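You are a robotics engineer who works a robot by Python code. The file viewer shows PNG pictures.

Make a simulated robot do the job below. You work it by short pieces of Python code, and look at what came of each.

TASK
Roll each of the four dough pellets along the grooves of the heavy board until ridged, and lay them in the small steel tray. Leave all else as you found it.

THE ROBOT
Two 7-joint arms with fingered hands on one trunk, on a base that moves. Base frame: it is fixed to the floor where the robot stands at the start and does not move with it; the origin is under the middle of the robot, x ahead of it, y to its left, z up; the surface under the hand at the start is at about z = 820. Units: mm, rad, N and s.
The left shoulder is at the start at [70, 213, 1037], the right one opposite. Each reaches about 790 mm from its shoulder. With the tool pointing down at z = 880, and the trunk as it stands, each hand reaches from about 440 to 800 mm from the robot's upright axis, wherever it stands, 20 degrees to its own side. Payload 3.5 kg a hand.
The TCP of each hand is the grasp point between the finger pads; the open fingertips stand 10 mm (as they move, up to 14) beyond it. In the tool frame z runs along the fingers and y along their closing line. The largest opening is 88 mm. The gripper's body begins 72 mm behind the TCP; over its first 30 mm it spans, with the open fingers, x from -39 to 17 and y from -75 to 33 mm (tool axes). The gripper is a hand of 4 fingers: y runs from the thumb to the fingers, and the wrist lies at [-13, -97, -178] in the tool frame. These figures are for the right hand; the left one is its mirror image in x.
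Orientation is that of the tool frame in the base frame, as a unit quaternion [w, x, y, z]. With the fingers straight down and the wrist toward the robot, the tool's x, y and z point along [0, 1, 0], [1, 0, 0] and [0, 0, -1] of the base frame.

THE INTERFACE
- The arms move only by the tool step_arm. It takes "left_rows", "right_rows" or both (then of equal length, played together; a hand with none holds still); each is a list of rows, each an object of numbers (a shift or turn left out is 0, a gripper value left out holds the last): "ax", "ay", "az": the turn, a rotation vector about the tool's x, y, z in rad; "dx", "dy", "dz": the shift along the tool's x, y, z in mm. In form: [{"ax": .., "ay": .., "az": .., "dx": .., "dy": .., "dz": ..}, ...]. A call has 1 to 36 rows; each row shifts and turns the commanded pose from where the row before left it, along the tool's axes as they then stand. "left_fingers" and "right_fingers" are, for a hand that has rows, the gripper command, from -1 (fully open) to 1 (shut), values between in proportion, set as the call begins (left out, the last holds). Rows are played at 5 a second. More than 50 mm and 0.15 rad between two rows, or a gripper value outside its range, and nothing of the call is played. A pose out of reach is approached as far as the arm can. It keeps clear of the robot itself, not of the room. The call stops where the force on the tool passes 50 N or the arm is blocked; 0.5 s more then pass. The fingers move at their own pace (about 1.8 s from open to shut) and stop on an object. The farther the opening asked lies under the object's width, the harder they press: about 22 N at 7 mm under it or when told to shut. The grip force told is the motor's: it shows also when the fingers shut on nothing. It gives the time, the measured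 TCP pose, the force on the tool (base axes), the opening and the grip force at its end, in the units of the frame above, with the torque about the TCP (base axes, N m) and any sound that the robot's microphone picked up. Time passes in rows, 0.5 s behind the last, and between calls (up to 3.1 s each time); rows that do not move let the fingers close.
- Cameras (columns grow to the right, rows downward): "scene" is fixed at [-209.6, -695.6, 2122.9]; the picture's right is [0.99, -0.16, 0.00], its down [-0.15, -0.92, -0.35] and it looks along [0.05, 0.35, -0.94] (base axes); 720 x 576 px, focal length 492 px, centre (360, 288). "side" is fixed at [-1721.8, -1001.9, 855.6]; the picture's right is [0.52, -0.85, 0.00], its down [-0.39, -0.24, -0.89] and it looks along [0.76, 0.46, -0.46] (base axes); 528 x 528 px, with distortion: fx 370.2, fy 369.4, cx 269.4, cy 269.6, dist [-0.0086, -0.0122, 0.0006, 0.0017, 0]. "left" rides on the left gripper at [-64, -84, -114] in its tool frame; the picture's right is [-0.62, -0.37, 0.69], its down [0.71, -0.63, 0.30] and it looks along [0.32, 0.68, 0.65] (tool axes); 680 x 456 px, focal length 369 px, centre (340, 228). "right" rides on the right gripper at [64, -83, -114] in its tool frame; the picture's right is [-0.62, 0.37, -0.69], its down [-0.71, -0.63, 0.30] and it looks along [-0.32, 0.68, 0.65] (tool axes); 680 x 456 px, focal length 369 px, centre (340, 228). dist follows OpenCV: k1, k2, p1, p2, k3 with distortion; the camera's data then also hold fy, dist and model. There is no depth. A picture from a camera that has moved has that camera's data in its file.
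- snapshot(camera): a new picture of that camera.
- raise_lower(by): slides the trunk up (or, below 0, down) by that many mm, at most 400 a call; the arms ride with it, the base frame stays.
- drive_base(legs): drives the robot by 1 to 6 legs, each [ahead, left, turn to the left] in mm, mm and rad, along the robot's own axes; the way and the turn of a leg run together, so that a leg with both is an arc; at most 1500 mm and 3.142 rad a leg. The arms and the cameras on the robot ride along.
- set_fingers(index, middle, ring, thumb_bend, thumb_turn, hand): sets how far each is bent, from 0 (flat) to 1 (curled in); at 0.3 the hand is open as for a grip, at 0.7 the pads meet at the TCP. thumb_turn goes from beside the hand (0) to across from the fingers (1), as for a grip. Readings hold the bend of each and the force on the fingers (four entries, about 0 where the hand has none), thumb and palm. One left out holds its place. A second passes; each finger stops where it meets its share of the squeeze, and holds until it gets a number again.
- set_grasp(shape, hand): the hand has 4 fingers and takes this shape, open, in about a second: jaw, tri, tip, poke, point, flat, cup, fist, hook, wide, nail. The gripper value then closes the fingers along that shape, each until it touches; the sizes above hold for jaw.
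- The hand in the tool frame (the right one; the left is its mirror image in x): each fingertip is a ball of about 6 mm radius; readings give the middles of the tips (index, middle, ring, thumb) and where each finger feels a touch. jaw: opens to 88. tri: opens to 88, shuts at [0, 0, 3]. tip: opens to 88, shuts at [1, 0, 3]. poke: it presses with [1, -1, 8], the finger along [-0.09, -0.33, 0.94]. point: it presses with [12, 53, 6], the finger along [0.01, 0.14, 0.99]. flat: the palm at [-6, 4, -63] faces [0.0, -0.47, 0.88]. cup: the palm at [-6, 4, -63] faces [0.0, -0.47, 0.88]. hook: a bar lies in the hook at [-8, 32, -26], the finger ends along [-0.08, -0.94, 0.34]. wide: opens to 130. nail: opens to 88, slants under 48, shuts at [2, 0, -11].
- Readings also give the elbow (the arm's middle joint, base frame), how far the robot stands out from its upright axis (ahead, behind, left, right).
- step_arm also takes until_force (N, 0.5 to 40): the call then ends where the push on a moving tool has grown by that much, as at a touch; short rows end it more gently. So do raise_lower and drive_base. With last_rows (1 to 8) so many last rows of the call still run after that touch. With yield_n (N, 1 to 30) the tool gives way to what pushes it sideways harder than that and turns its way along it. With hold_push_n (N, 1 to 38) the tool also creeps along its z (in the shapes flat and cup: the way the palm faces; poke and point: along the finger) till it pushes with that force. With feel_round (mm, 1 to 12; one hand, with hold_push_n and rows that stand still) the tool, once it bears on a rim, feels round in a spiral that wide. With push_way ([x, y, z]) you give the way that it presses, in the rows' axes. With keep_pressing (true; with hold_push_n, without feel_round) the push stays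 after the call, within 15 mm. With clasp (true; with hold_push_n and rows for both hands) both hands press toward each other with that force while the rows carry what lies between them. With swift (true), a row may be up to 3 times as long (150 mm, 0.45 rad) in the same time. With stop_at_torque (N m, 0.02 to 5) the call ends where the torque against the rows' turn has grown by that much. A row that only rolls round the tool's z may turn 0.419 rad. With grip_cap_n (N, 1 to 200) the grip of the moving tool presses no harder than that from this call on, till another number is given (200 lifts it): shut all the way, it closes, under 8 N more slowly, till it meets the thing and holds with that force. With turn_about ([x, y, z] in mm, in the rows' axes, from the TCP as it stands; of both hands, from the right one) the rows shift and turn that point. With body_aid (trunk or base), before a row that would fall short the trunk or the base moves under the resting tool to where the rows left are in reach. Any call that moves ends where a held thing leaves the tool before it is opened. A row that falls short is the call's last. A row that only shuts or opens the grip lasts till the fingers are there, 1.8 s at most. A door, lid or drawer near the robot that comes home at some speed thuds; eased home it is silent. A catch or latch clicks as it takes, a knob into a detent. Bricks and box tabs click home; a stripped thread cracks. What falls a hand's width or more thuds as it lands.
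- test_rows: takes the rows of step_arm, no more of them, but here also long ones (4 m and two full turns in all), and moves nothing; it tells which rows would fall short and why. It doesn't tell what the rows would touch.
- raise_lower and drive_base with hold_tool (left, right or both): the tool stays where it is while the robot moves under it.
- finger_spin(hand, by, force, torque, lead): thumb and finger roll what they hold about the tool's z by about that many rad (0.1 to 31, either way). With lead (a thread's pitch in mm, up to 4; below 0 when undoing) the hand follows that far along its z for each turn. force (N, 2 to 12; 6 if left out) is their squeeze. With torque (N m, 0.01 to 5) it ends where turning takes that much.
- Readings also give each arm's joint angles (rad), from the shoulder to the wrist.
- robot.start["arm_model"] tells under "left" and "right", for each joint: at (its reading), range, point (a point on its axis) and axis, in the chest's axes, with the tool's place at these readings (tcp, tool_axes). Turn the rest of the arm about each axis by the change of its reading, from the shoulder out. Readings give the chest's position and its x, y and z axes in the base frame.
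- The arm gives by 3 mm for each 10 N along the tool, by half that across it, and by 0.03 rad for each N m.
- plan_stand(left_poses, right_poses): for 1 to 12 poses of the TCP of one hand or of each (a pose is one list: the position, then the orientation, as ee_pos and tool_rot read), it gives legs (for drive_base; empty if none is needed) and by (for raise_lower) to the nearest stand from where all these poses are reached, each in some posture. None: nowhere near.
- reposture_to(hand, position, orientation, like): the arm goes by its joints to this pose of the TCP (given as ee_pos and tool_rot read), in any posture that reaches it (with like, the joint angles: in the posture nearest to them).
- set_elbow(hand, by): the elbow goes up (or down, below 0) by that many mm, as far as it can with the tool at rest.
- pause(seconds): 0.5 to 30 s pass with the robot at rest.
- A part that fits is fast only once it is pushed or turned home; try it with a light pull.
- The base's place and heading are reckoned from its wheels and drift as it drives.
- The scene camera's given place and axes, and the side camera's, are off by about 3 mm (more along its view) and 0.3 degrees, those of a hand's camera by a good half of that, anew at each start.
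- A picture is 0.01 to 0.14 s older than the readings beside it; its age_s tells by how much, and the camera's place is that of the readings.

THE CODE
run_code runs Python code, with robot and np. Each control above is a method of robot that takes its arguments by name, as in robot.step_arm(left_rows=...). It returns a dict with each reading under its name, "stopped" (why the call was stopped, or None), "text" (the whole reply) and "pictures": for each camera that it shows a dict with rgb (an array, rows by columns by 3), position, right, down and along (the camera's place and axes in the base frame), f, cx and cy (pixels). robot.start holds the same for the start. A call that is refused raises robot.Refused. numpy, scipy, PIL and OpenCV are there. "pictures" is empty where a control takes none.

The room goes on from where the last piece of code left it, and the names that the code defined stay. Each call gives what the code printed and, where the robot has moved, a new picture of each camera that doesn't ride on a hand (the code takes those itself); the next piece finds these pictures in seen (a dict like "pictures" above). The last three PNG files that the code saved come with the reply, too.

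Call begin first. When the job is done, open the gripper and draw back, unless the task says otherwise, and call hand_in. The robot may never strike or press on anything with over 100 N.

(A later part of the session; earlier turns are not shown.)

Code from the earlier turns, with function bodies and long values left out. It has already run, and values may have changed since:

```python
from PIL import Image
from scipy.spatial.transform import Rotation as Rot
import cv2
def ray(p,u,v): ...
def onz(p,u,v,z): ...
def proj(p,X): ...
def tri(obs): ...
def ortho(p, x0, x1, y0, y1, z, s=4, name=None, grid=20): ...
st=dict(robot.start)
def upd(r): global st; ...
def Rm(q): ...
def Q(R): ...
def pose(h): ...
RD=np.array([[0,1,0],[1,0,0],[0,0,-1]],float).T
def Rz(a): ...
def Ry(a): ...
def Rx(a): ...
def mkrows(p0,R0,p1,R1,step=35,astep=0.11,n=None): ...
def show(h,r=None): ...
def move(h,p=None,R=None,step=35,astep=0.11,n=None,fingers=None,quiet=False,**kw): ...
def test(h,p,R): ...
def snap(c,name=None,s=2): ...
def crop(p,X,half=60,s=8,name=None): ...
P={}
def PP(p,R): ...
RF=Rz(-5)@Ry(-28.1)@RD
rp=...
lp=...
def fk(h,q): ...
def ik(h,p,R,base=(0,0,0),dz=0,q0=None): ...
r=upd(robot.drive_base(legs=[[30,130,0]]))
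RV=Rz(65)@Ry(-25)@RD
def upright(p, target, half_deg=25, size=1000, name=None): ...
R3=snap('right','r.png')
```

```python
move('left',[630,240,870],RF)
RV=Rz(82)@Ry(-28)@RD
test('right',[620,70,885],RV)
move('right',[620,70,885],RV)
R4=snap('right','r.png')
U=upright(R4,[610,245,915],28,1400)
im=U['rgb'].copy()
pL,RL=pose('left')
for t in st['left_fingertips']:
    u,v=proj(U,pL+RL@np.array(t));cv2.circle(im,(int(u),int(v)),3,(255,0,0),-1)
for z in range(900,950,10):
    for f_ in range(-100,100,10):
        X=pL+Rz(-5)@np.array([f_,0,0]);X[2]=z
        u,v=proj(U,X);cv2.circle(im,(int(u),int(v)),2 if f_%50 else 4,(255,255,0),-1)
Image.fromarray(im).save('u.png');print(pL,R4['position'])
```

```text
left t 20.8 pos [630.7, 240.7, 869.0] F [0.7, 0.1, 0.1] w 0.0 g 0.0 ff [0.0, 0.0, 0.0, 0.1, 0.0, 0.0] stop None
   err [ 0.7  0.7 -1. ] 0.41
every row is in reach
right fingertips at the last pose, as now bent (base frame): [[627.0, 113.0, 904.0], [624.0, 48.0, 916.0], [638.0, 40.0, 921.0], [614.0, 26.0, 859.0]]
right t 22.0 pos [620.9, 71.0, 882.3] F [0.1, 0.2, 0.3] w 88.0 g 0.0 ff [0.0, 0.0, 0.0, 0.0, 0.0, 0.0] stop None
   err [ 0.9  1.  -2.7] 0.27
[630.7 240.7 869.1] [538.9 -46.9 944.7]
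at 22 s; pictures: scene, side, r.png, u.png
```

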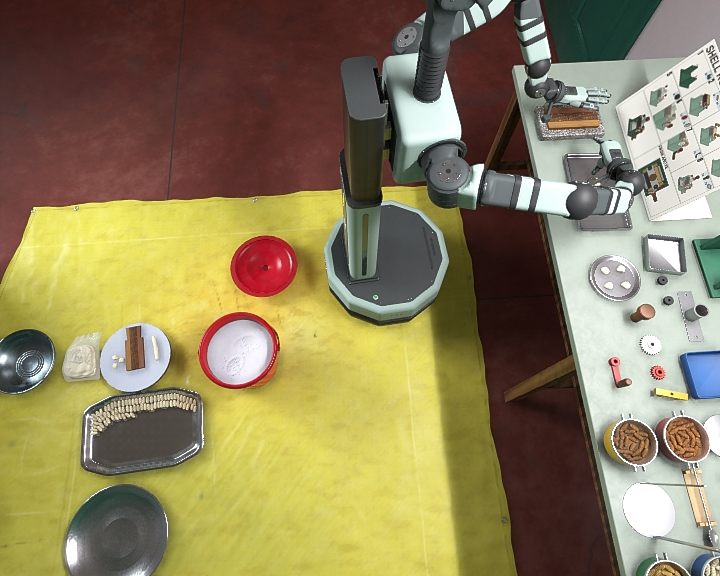

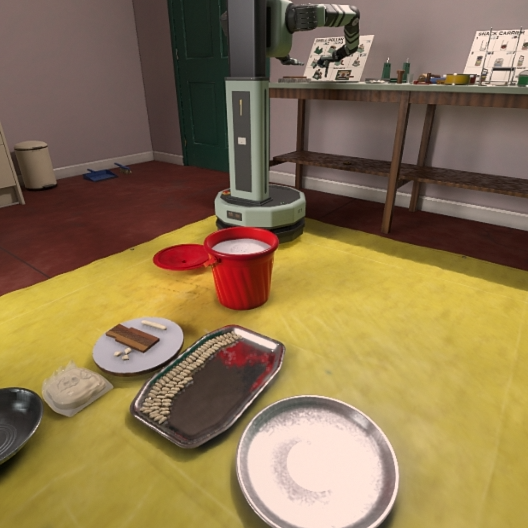

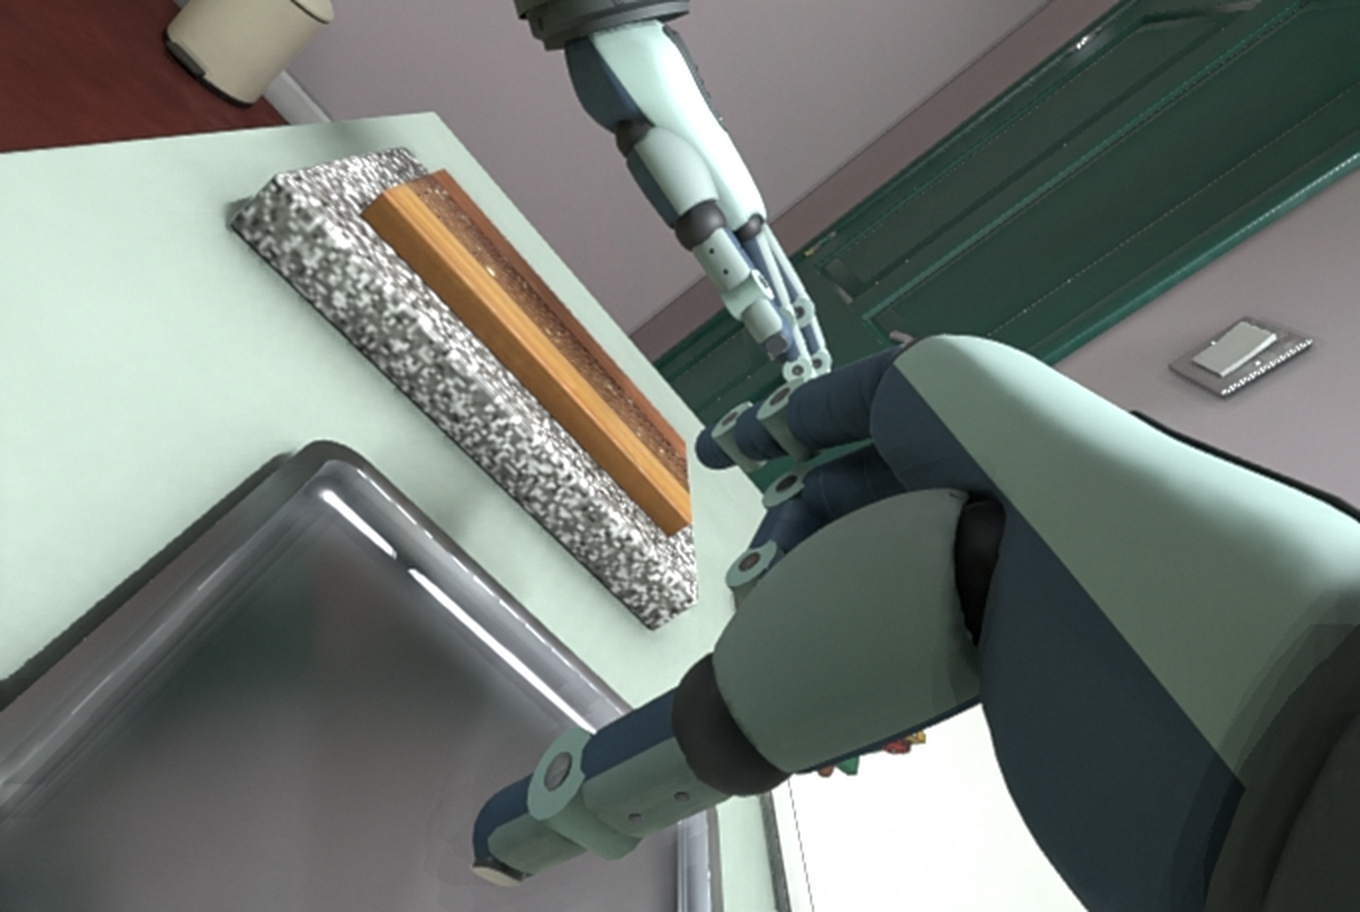

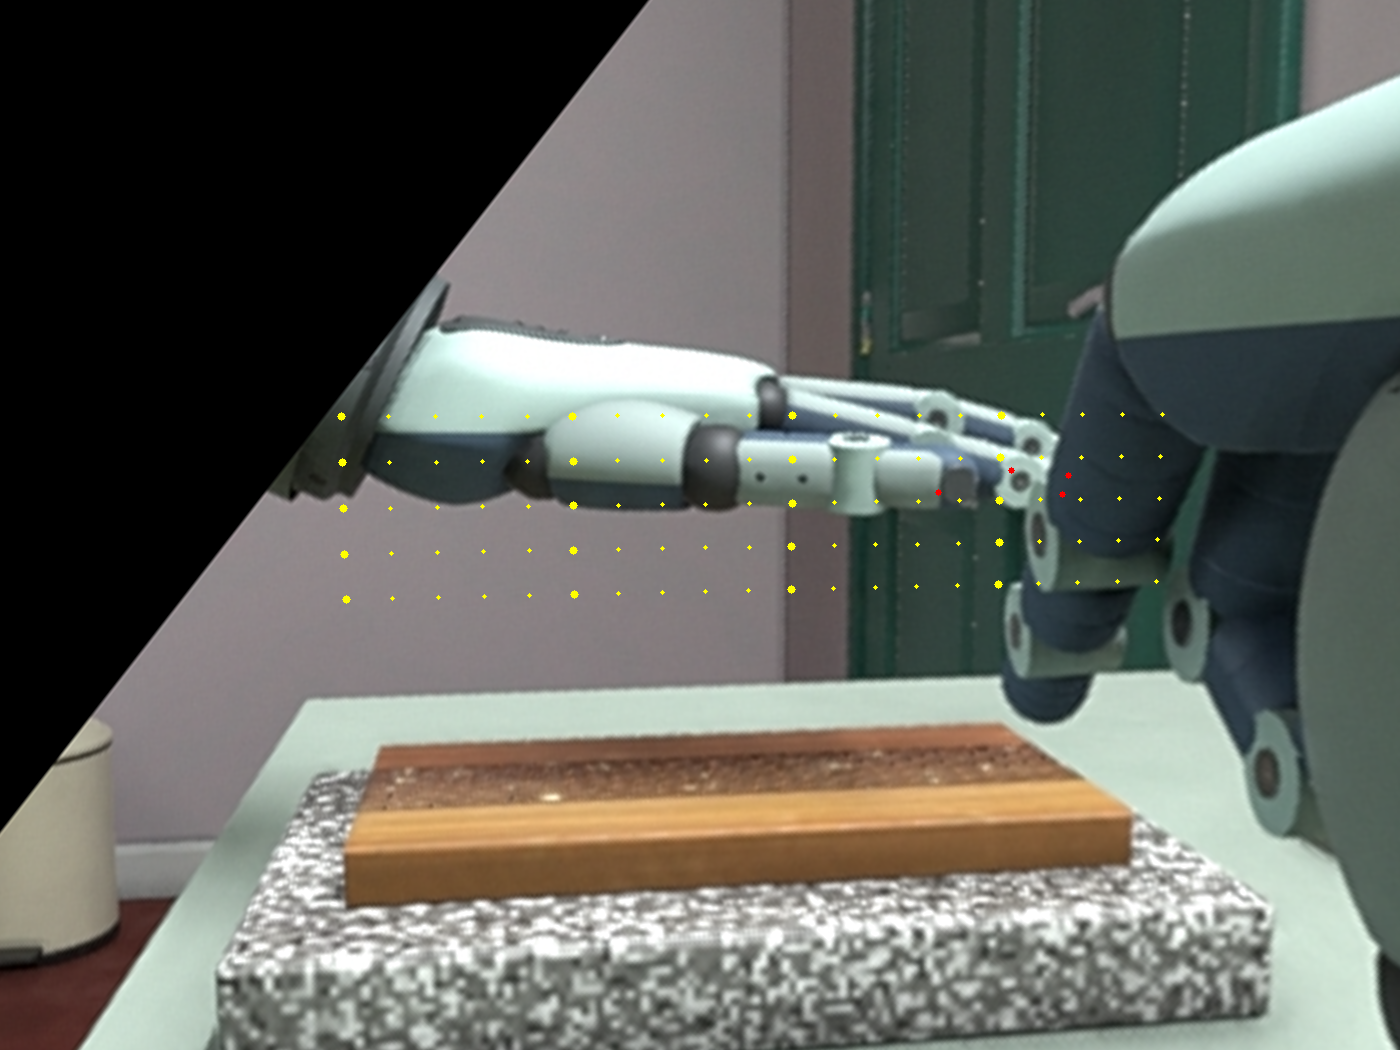

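```python
move('left',[560,300,950],RF)
move('left',[545,300,945],RD)
L3=snap('left','l.png')
move('right',[590,-20,940],Rz(40)@Ry(-10)@RD)
move('right',[560,-200,920],Rz(-10)@RD,fingers=0.2)
move('right',[540,-290,900],Rz(-20)@RD)
R5=snap('right','r5.png')
test('right',[561,-276,835],Rz(-95)@RD)
move('right',[561,-270,885],Rz(-90)@RD)
R6=snap('right','r6.png')
print(st['right_fingertips'],st['right_joint angles'])
```

```text
left t 23.2 pos [560.2, 297.2, 948.6] F [0.8, -0.4, -0.1] w 0.0 g 0.1 ff [0.0, 0.1, 0.0, 0.0, 0.0, 0.1] stop None
   err [ 0.2 -2.8 -1.4] 0.31
left t 24.6 pos [544.0, 302.9, 946.4] F [0.6, 0.5, -0.4] w 0.0 g 0.0 ff [0.1, 0.1, 0.0, 0.0, 0.0, 0.0] stop None
   err [-1.   2.9  1.4] 0.51
right t 26.6 pos [589.7, -22.0, 940.7] F [-0.5, -0.4, -0.4] w 88.0 g 0.0 ff [0.1, 0.0, 0.0, 0.2, 0.0, 0.1] stop None
   err [-0.3 -2.   0.7] 0.34
right t 28.9 pos [559.4, -200.5, 918.4] F [0.0, -0.4, -0.4] w 36.8 g 0.0 ff [0.1, 0.1, 0.0, 0.1, 0.0, 0.1] stop None
   err [-0.6 -0.5 -1.6] 0.24
right t 30.1 pos [541.9, -289.0, 901.5] F [-0.2, 0.6, 0.3] w 36.8 g 0.1 ff [0.1, 0.0, 0.0, 0.1, 0.0, 0.1] stop None
   err [1.9 1.  1.5] 0.12
every row is in reach
right fingertips at the last pose, as now bent (base frame): [[558.0, -299.0, 831.0], [552.0, -272.0, 873.0], [540.0, -268.0, 880.0], [562.0, -251.0, 832.0]]
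right t 33.1 pos [560.4, -269.2, 883.2] F [0.8, -0.4, -0.4] w 36.8 g 0.2 ff [0.0, 0.0, 0.0, 0.0, 0.0, 0.2] stop None
   err [-0.6  0.8 -1.8] 0.38
[[-0.5, 23.6, 3.1], [-8.3, -2.5, -38.1], [-20.3, -6.7, -45.8], [0.0, -24.2, 2.0]] [2.171, 0.286, 0.279, 1.429, 1.133, -0.33, 0.829]
at 33 s; pictures: scene, side, l.png, r5.png, r6.png
```

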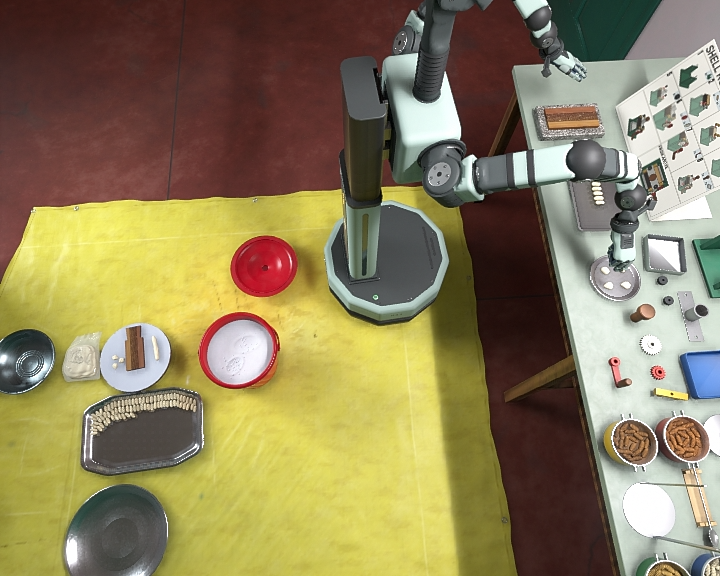

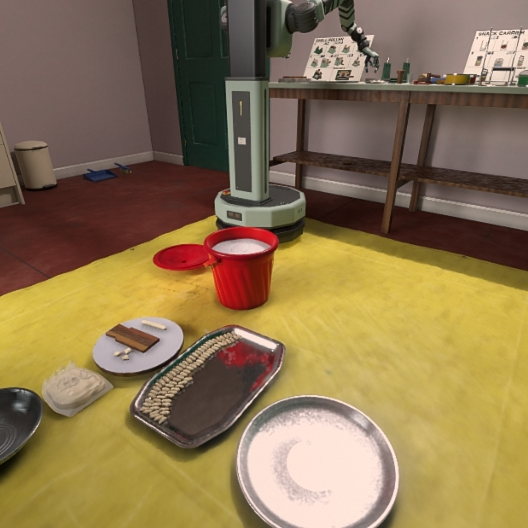

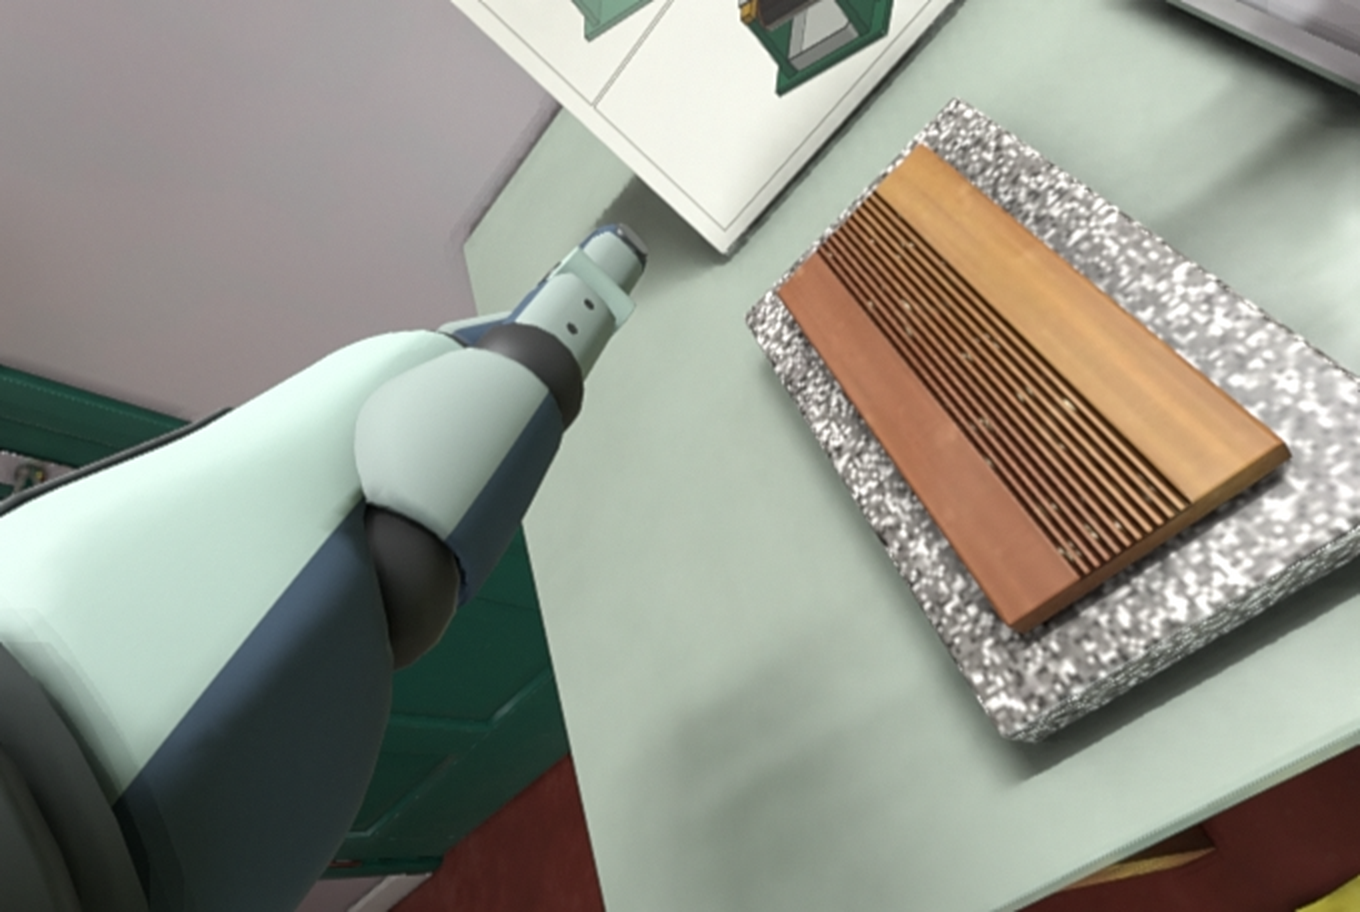

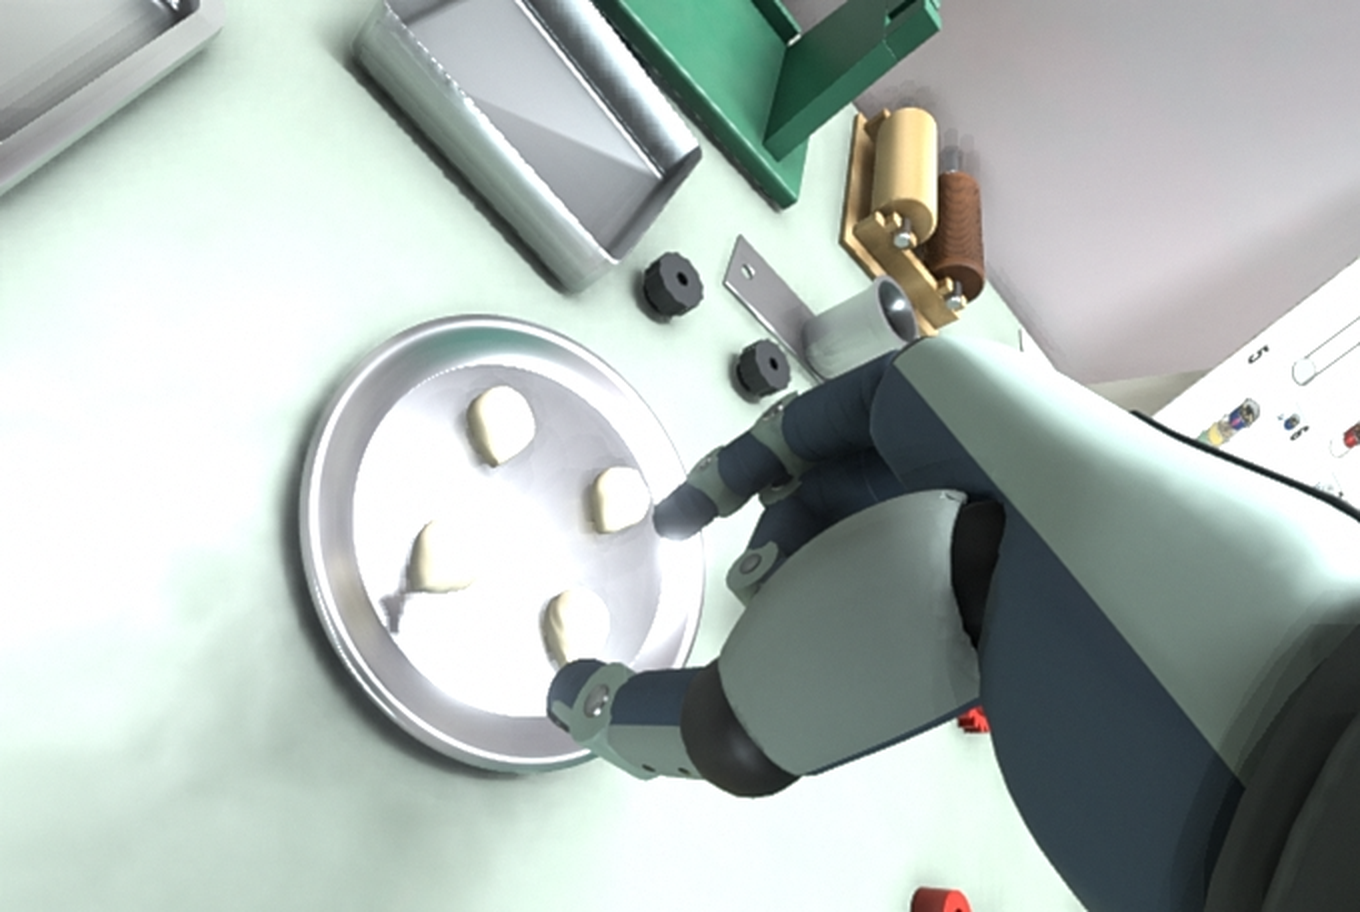

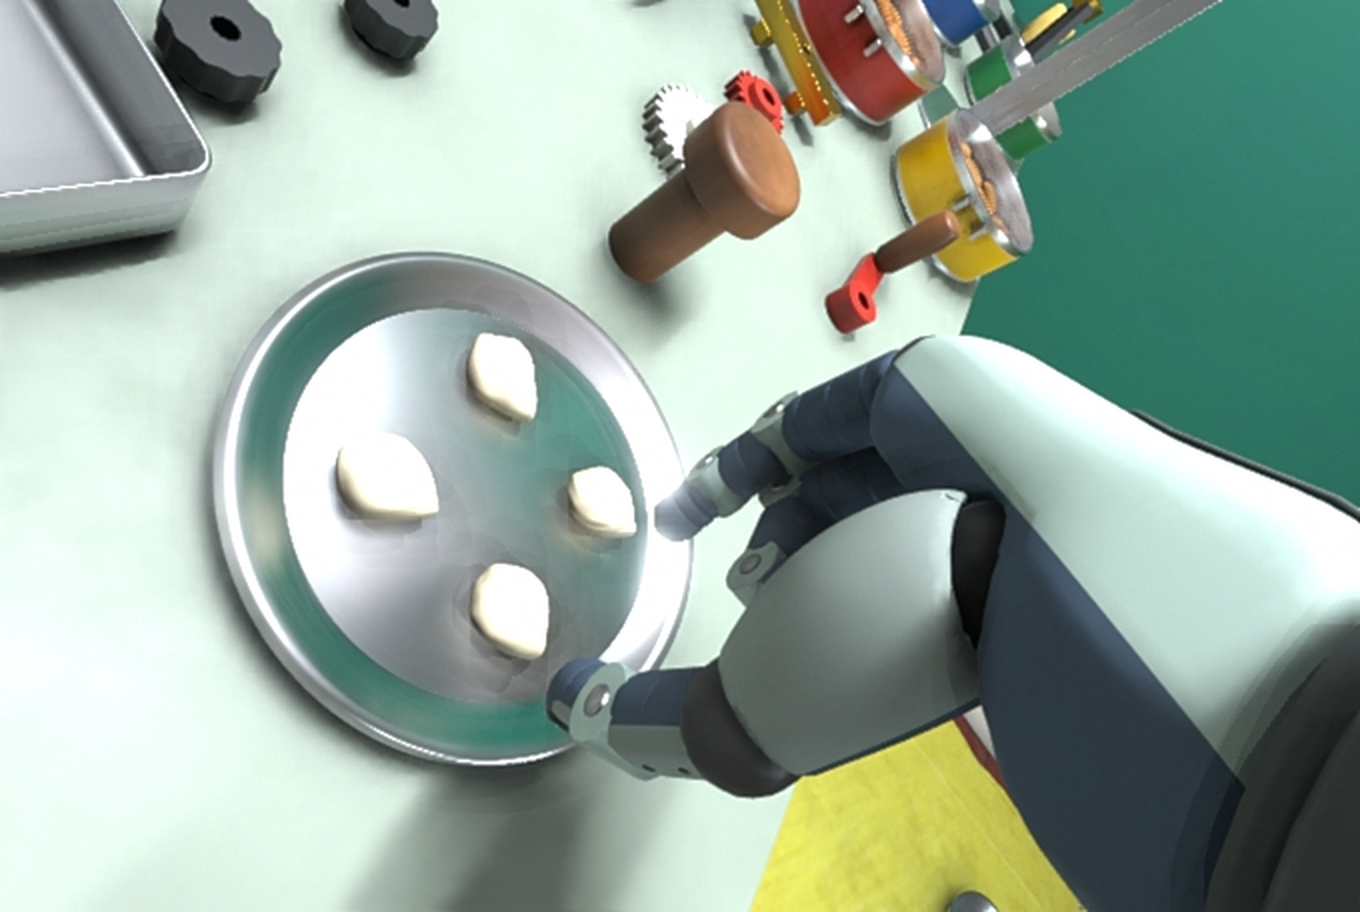

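```python
for k,a,b in [('FL',(502,425),(387,478)),('FR',(622,499),(503,376)),('NL',(444,557),(510,610)),('NR',(576,625),(601,502))]:
    X,e=tri([(R5,a[0]/2,a[1]/2),(R6,b[0]/2,b[1]/2)]);P[k]=X;print(k,X.round(1),e)
print('tipFL',tri([(R5,494/2,467/2),(R6,438/2,511/2)]))
for k,a,b,c in [('nearR',(1288,446),(247,112),(386,189)),('farR',(921,144),(632,462),(692,521)),('nearL',(1012,627),(297,60),(444,169)),('farL',(777,291),(613,354),(687,442))]:
    print(k,*tri([(L3,a[0]/2,a[1]/2),(R3,b[0]/2,b[1]/2),(R4,c[0]/2,c[1]/2)]))
a=ortho(R5,520,660,-370,-240,831,s=6,grid=10);b=ortho(R6,520,660,-370,-240,831,s=6,grid=10)
Image.fromarray(np.hstack([a,b])).save('a.png')
# check the fingertip projection
pR,RR=pose('right')
print([ (proj(R6,pR+RR@np.array(t))*2).round() for t in st['right_fingertips']])
```

```text
FL [ 606.3 -280.3  828.9] [array([0.4, 0.1]), array([-0.4,  0.4])]
FR [ 603.3 -329.2  829.9] [array([-0.4, -0. ]), array([ 0.3, -0.3])]
NL [ 559.9 -276.9  827.9] [array([1.5, 0.2]), array([-0.9,  1.3])]
NR [ 555.9 -322.9  829.6] [array([0.9, 0. ]), array([-0.6,  0.7])]
tipFL (array([ 591.64, -282.34,  829.5 ]), [array([1.4, 0.2]), array([-1.1,  1.4])])
nearR [528.39 206.19 860.86] [array([-8.5, -4.6]), array([-5.4,  2.2]), array([-1.2, -4.5])]
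farR [687.89 189.77 857.52] [array([-1.5, -2.4]), array([-0.5, -1.5]), array([-2.2,  1.1])]
nearL [536.32 279.09 857.28] [array([-4.2, -4.1]), array([-1.6, -2.2]), array([-2.3, -0.2])]
farL [695.28 263.75 857.91] [array([-1.5, -2. ]), array([-0.2, -0.8]), array([-2. ,  0.5])]
[array([665., 523.]), array([797., 600.]), array([867., 657.]), array([570., 698.])]
at 33 s; pictures: a.png
```

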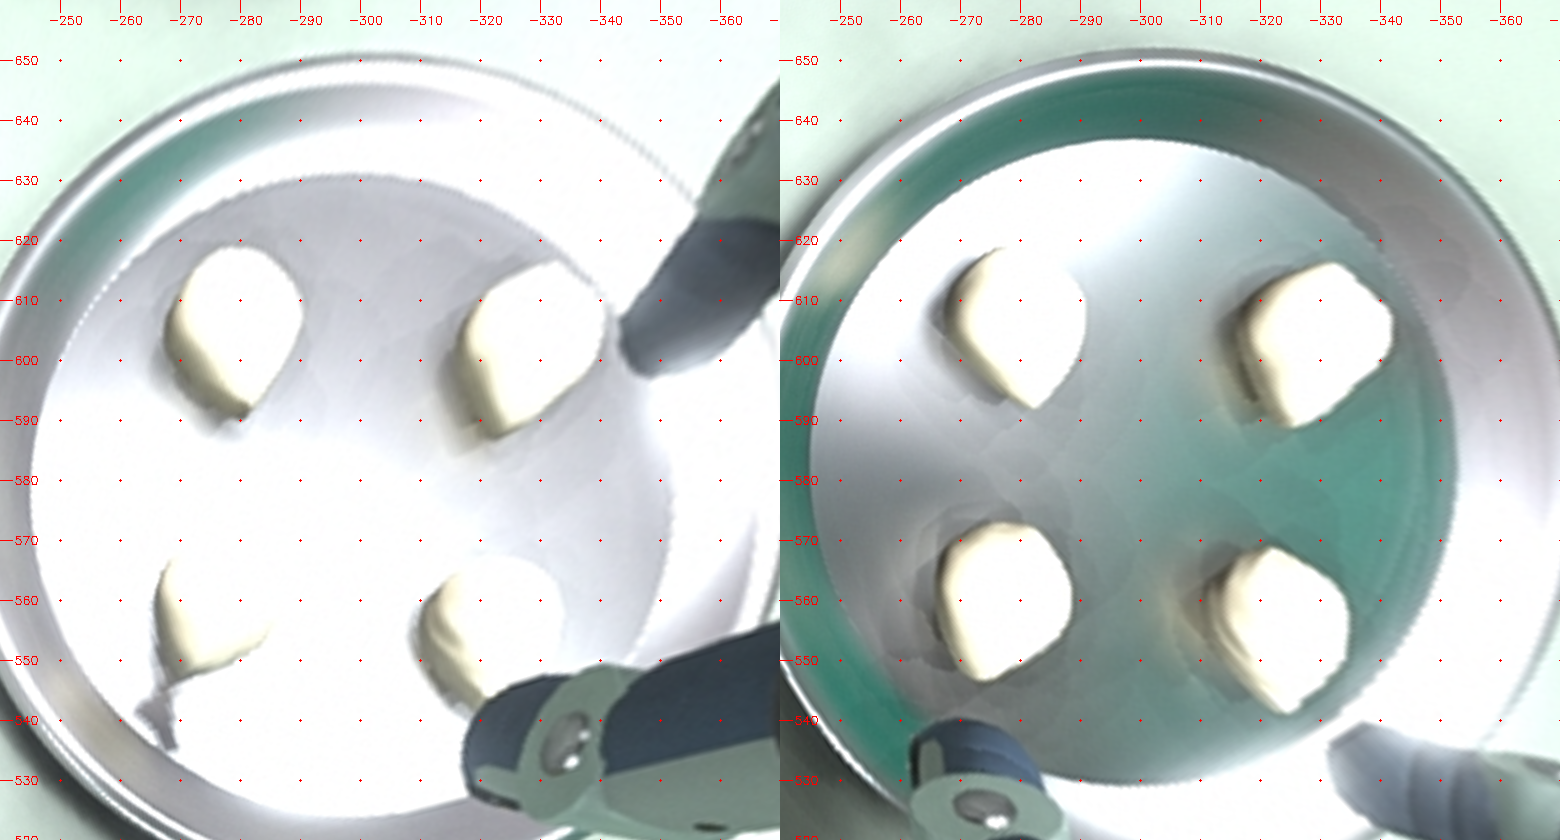

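```python
def settle(s=0.5): return upd(robot.pause(seconds=s))
def fine(h,p,R,tol=0.7,**kw):
    for i in range(3):
        settle();p0,R0=pose(h)
        if np.linalg.norm(p0-np.array(p))<tol and np.linalg.norm(Rot.from_matrix(R0.T@R).as_rotvec())<0.012: break
        r=move(h,p,R,quiet=True,**kw)
        if r['stopped']: print('STOP',r['stopped']);break
    show(h)
RP=Rz(-100)@RD
fine('right',[560.5,-277,856],RP)
move('right',[560.5,-277,833.5],RP,step=3,until_force=2.5)
settle();show('right')
R7=snap('right','r.png')
crop(R7,[560.5,-277,831],half=70,s=7,name='c.png')
```

```text
right t 36.2 pos [562.9, -276.5, 857.6] F [-0.2, 0.0, -0.6] w 36.8 g 0.1 ff [0.0, 0.0, 0.0, 0.1, 0.1, 0.0] stop None
right t 38.8 pos [559.6, -279.9, 834.3] F [-0.3, 0.3, 2.6] w 36.1 g 0.1 ff [2.7, 0.0, 0.0, 0.0, 0.1, 0.0] stop stopped in row 9 (right hand): the force on the tool changed by as much as was asked; the commanded pose now lies on the row's line, as far along as the tool got
   err [-0.9 -2.9  0.8] 0.27
right t 39.3 pos [560.4, -277.5, 835.0] F [0.1, -0.4, 2.2] w 33.4 g 0.1 ff [1.9, 0.1, 0.1, 0.1, 0.1, 0.0] stop None
at 39 s; pictures: scene, side, r.png, c.png
```

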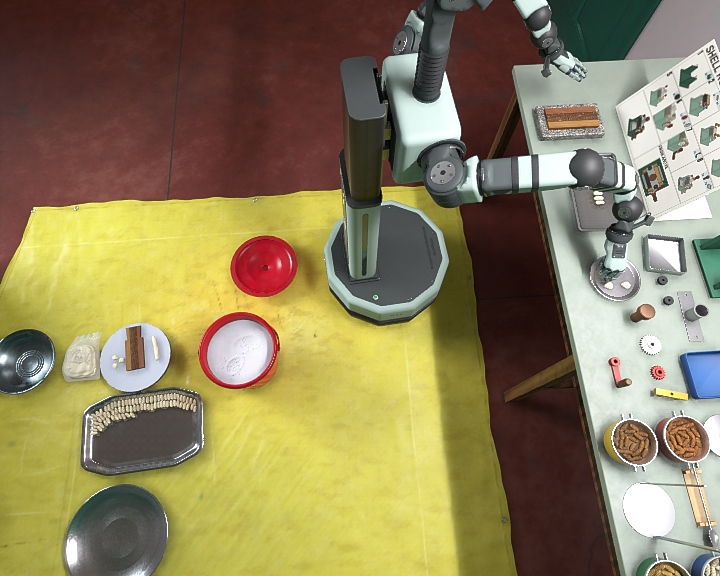

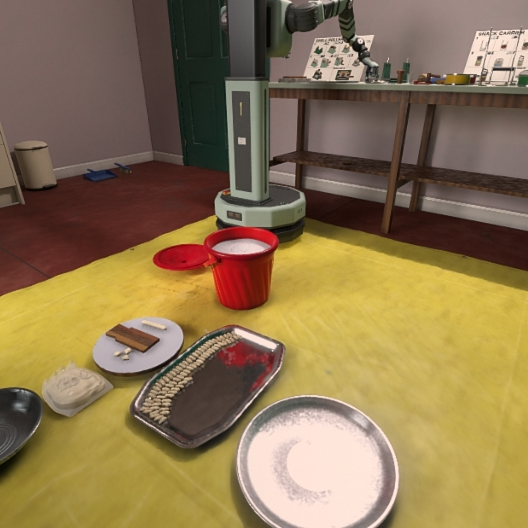

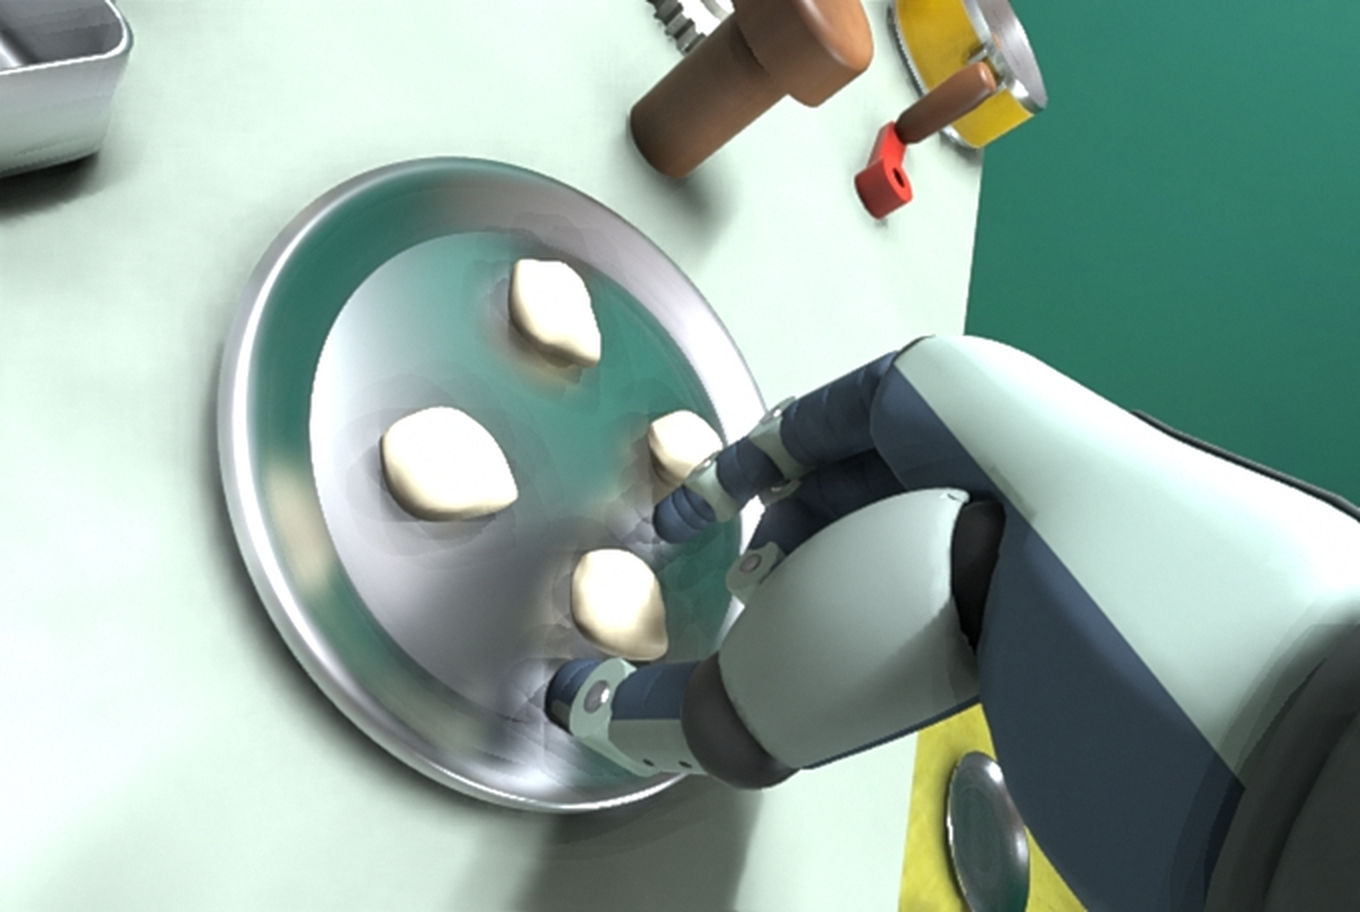

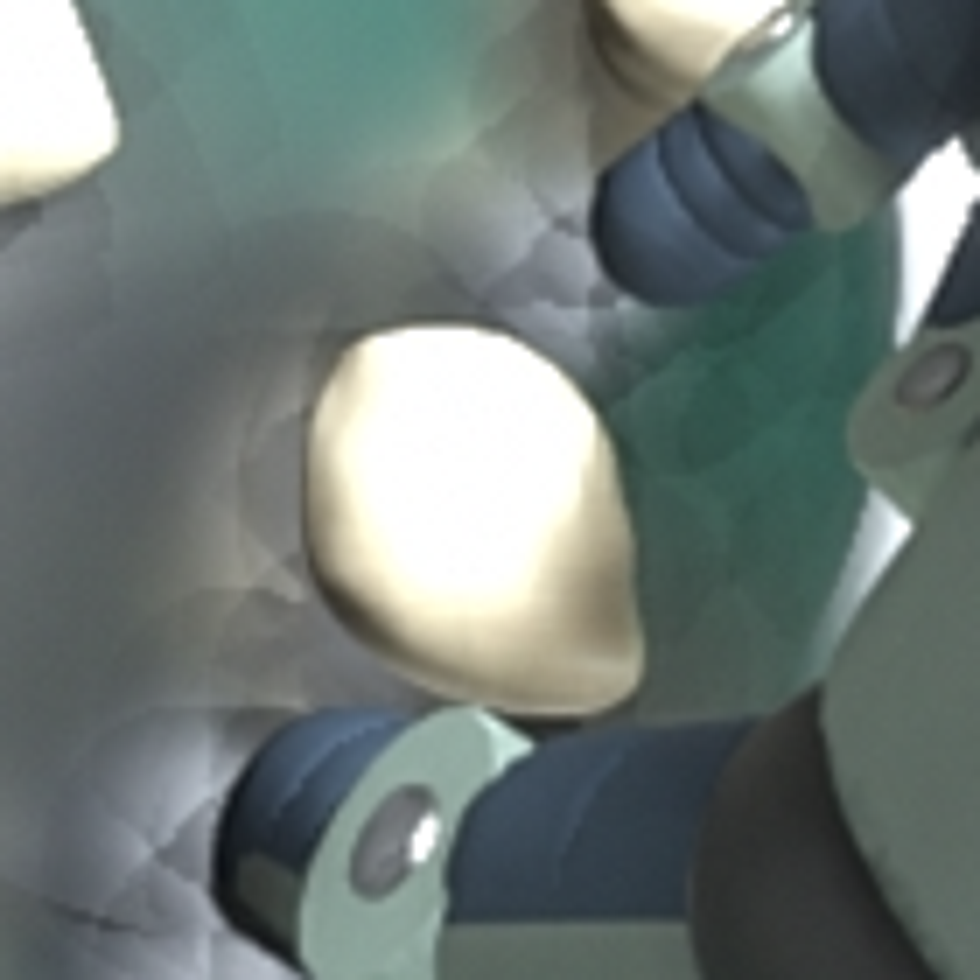

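```python
def rel(h,d,n=1,fingers=None,extra=0,quiet=False,**kw):
    p0,R0=pose(h)
    rows=mkrows(p0,R0,p0+np.array(d,float),R0,n=n)+[dict(dz=0.0)]*extra
    a={h+'_rows':rows}
    if fingers is not None: a[h+'_fingers']=fingers
    r=upd(robot.step_arm(**a,**kw))
    if not quiet: show(h)
    return r
rel('right',[0,0,1.2],extra=1)
r=rel('right',[0,0,0],n=8,fingers=1,grip_cap_n=2)
print(r['text'])
R8=snap('right','r.png')
```

```text
right t 40.1 pos [560.2, -277.4, 835.2] F [-0.5, 0.3, 0.2] w 36.3 g 0.0 ff [0.2, 0.0, 0.0, 0.0, 0.1, 0.0] stop None
right t 42.9 pos [560.1, -279.4, 834.5] F [-0.7, 1.0, 0.9] w 0.0 g 2.1 ff [0.1, 0.0, 0.0, 0.0, 0.1, 0.0] stop None
time: 42.9
left_ee_pos: [544.0, 301.6, 946.0]
left_tool_rot: [0.002, 0.704, 0.71, 0.001]
left_wrist_force: [-0.8, 0.6, 0.6]
left_mean force: [0.02, -0.06, 0.09]
left_wrist_torque: [-0.01, 0.0, -0.03]
left_gripper_width: 0.0
left_grasp_force: 0.0
left_shape: flat
left_bend: [0.0, 0.0, 0.0, 0.7, 0.0]
left_finger forces: [0.0, 0.1, 0.1, 0.0, 0.0, 0.1]
left_fingertips: [[-9.4, 78.8, -18.0], [9.3, 88.9, -16.4], [26.5, 82.1, -20.3], [-33.9, 46.8, -38.2]]
left_joint angles: [2.594, 0.311, 0.421, 2.075, 0.51, 0.089, -0.072]
left_elbow: [271.9, 421.5, 1325.4]
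right_ee_pos: [560.1, -279.4, 834.5]
right_tool_rot: [0.0, 0.996, -0.089, 0.001]
right_wrist_force: [-0.7, 1.0, 0.9]
right_mean force: [0.03, 0.02, 0.68]
right_wrist_torque: [-0.01, -0.01, 0.0]
right_gripper_width: 0.0
right_grasp_force: 2.1
right_shape: tip
right_bend: [0.69, 0.95, 0.97, 0.7, 1.0]
right_finger forces: [0.1, 0.0, 0.0, 0.0, 0.1, 0.0]
right_fingertips: [[0.6, 3.8, 3.2], [-7.3, -2.3, -42.4], [-20.5, -6.0, -49.1], [-0.9, -7.4, 3.2]]
right_joint angles: [1.991, 0.258, 0.278, 1.257, 1.154, -0.4, 0.944]
right_elbow: [372.0, -151.5, 1187.8]
right joints allow a turn about the tool's z of: [1.222, -3.665]
trunk travel left (down, up): [-660.0, 180.0]
robot x, y, heading: [29.8, 129.0, 0.001]
stands out: [633.0, 265.0, 359.0, 442.0]
chest position: [31.3, 130.1, 1098.4]
chest axes: [[1.0, -0.0017, -0.0018], [0.0017, 1.0, 0.0], [0.0018, 0.0, 1.0]]
at 43 s; pictures: scene, side, r.png
```

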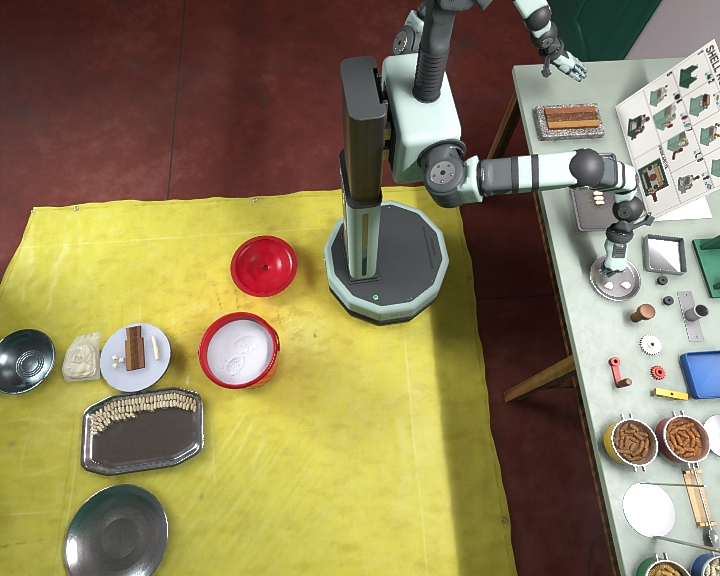

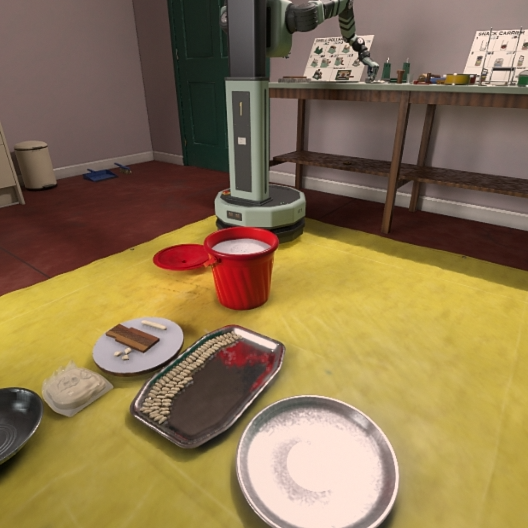

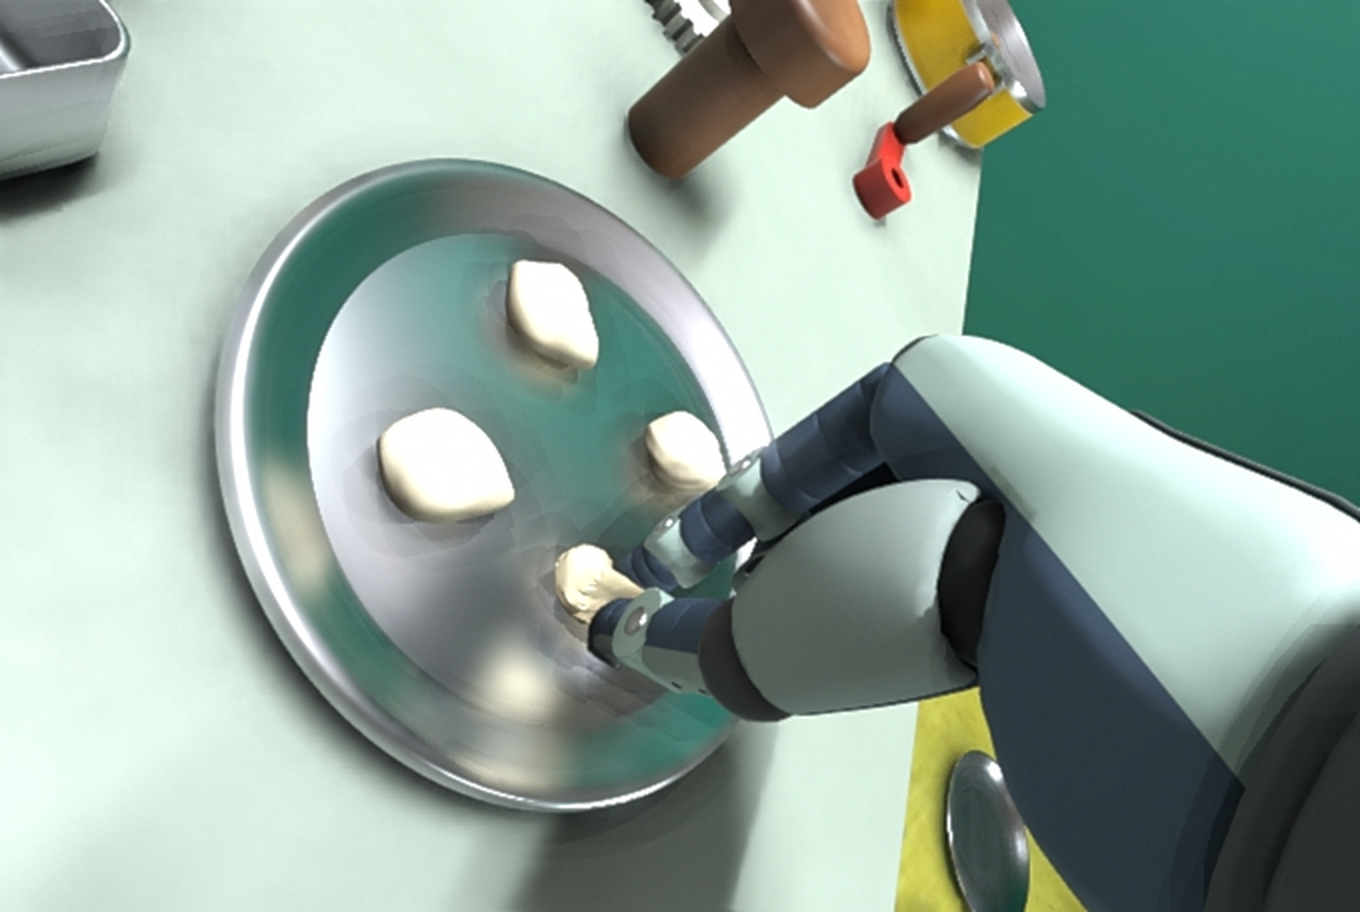

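```python
crop(R8,[560.5,-277,831],half=60,s=7,name='c0.png')
r=rel('right',[0,0,0],n=4,fingers=0.7)
print(st['right_fingertips'])
R9=snap('right')
crop(R9,[560.5,-277,831],half=60,s=7,name='c1.png')
```

```text
right t 44.5 pos [560.8, -276.8, 834.3] F [0.6, -0.5, -0.2] w 13.6 g 0.2 ff [0.0, 0.0, 0.1, 0.1, 0.1, 0.0] stop None
[[0.4, 13.2, 3.0], [-6.8, -2.5, -39.9], [-21.1, -5.6, -48.0], [0.4, -12.8, 2.8]]
at 45 s; pictures: scene, side, c0.png, c1.png
```

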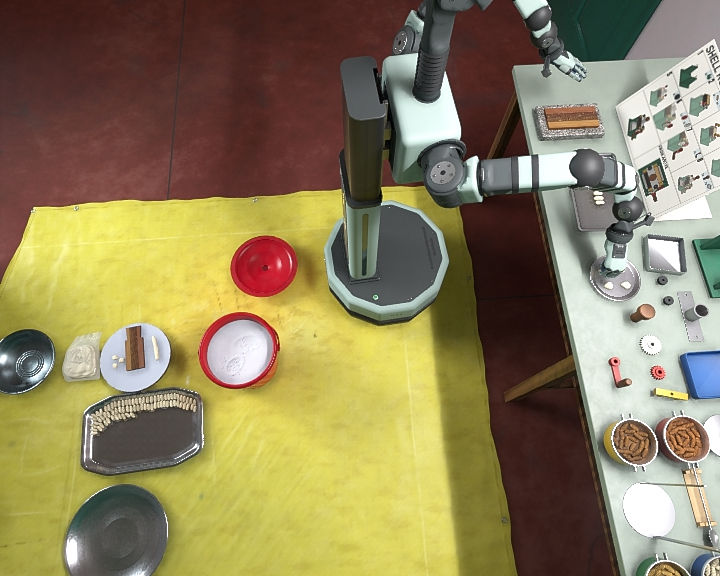

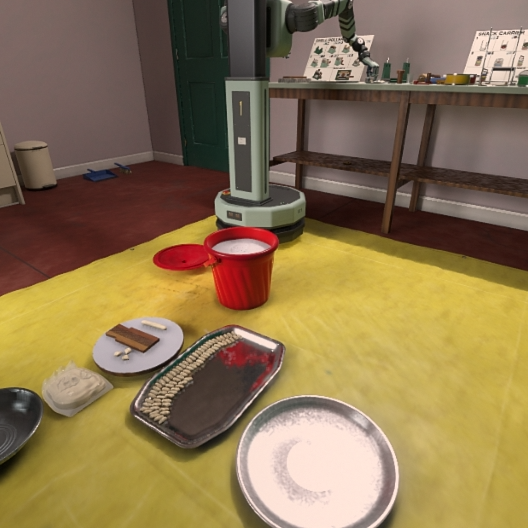

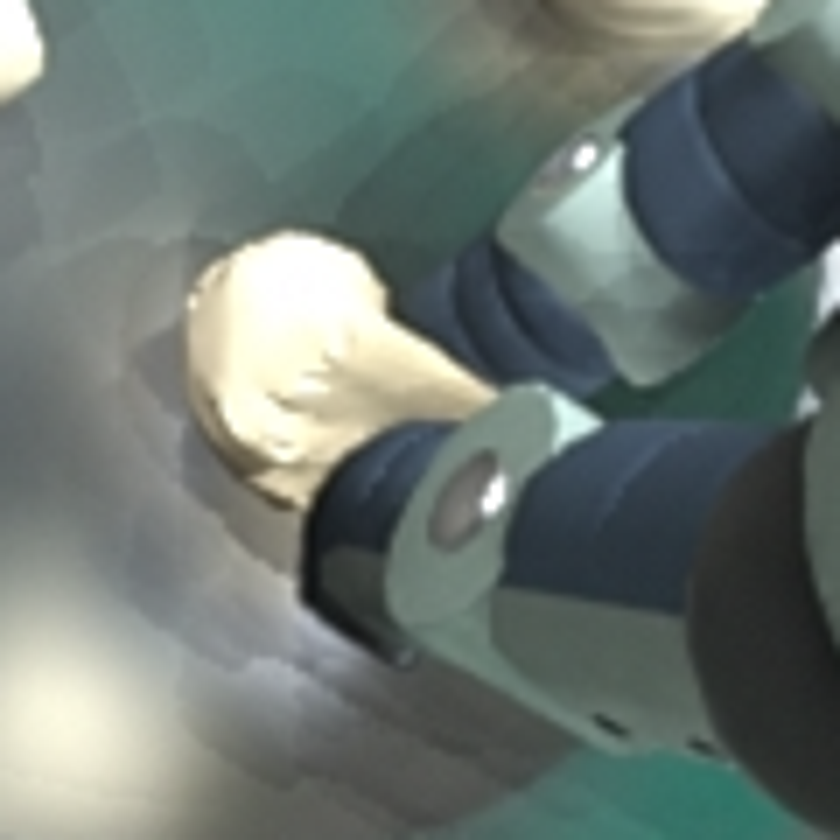

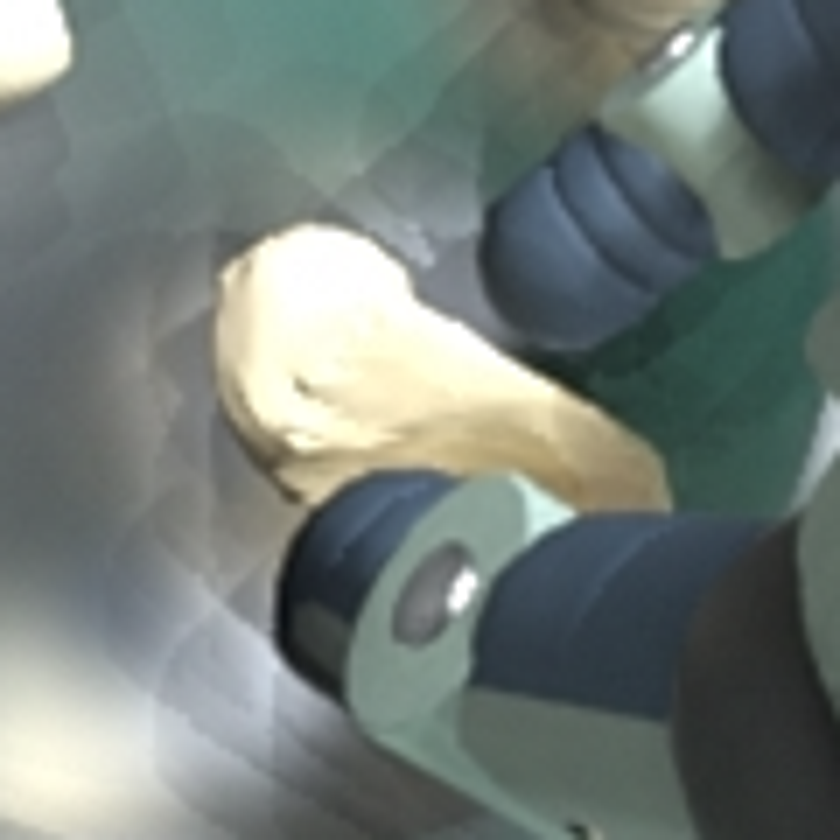

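```python
rel('right',[0,0,0],n=3,fingers=0.2)
R10=snap('right')
a,_=crop(R10,[560.5,-277,831],half=60,s=6)
rel('right',[0,0,25],n=4)
R11=snap('right')
b,_=crop(R11,[560.5,-277,831],half=60,s=6)
move('right',[553,-285,865],Rz(-20)@RD)
settle()
R12=snap('right')
c,_=crop(R12,[560.5,-277,831],half=60,s=6)
Image.fromarray(np.hstack([a,b,c])).save('c.png')
Image.fromarray(np.hstack([ortho(p,530,590,-307,-247,832,s=10,grid=10) for p in (R10,R11,R12)])).save('a.png')
```

```text
right t 45.9 pos [560.8, -276.8, 834.4] F [0.2, -0.4, 0.2] w 34.3 g 0.0 ff [0.0, 0.1, 0.0, 0.0, 0.1, 0.1] stop None
right t 47.1 pos [560.0, -280.1, 860.6] F [0.7, -0.1, 0.0] w 34.3 g 0.0 ff [0.0, 0.0, 0.1, 0.1, 0.0, 0.0] stop None
right t 50.1 pos [551.4, -283.5, 863.9] F [0.5, 0.2, 0.1] w 34.3 g 0.2 ff [0.0, 0.0, 0.0, 0.0, 0.0, 0.1] stop None
   err [-1.6  1.5 -1.1] 0.6
at 51 s; pictures: scene, side, a.png
```

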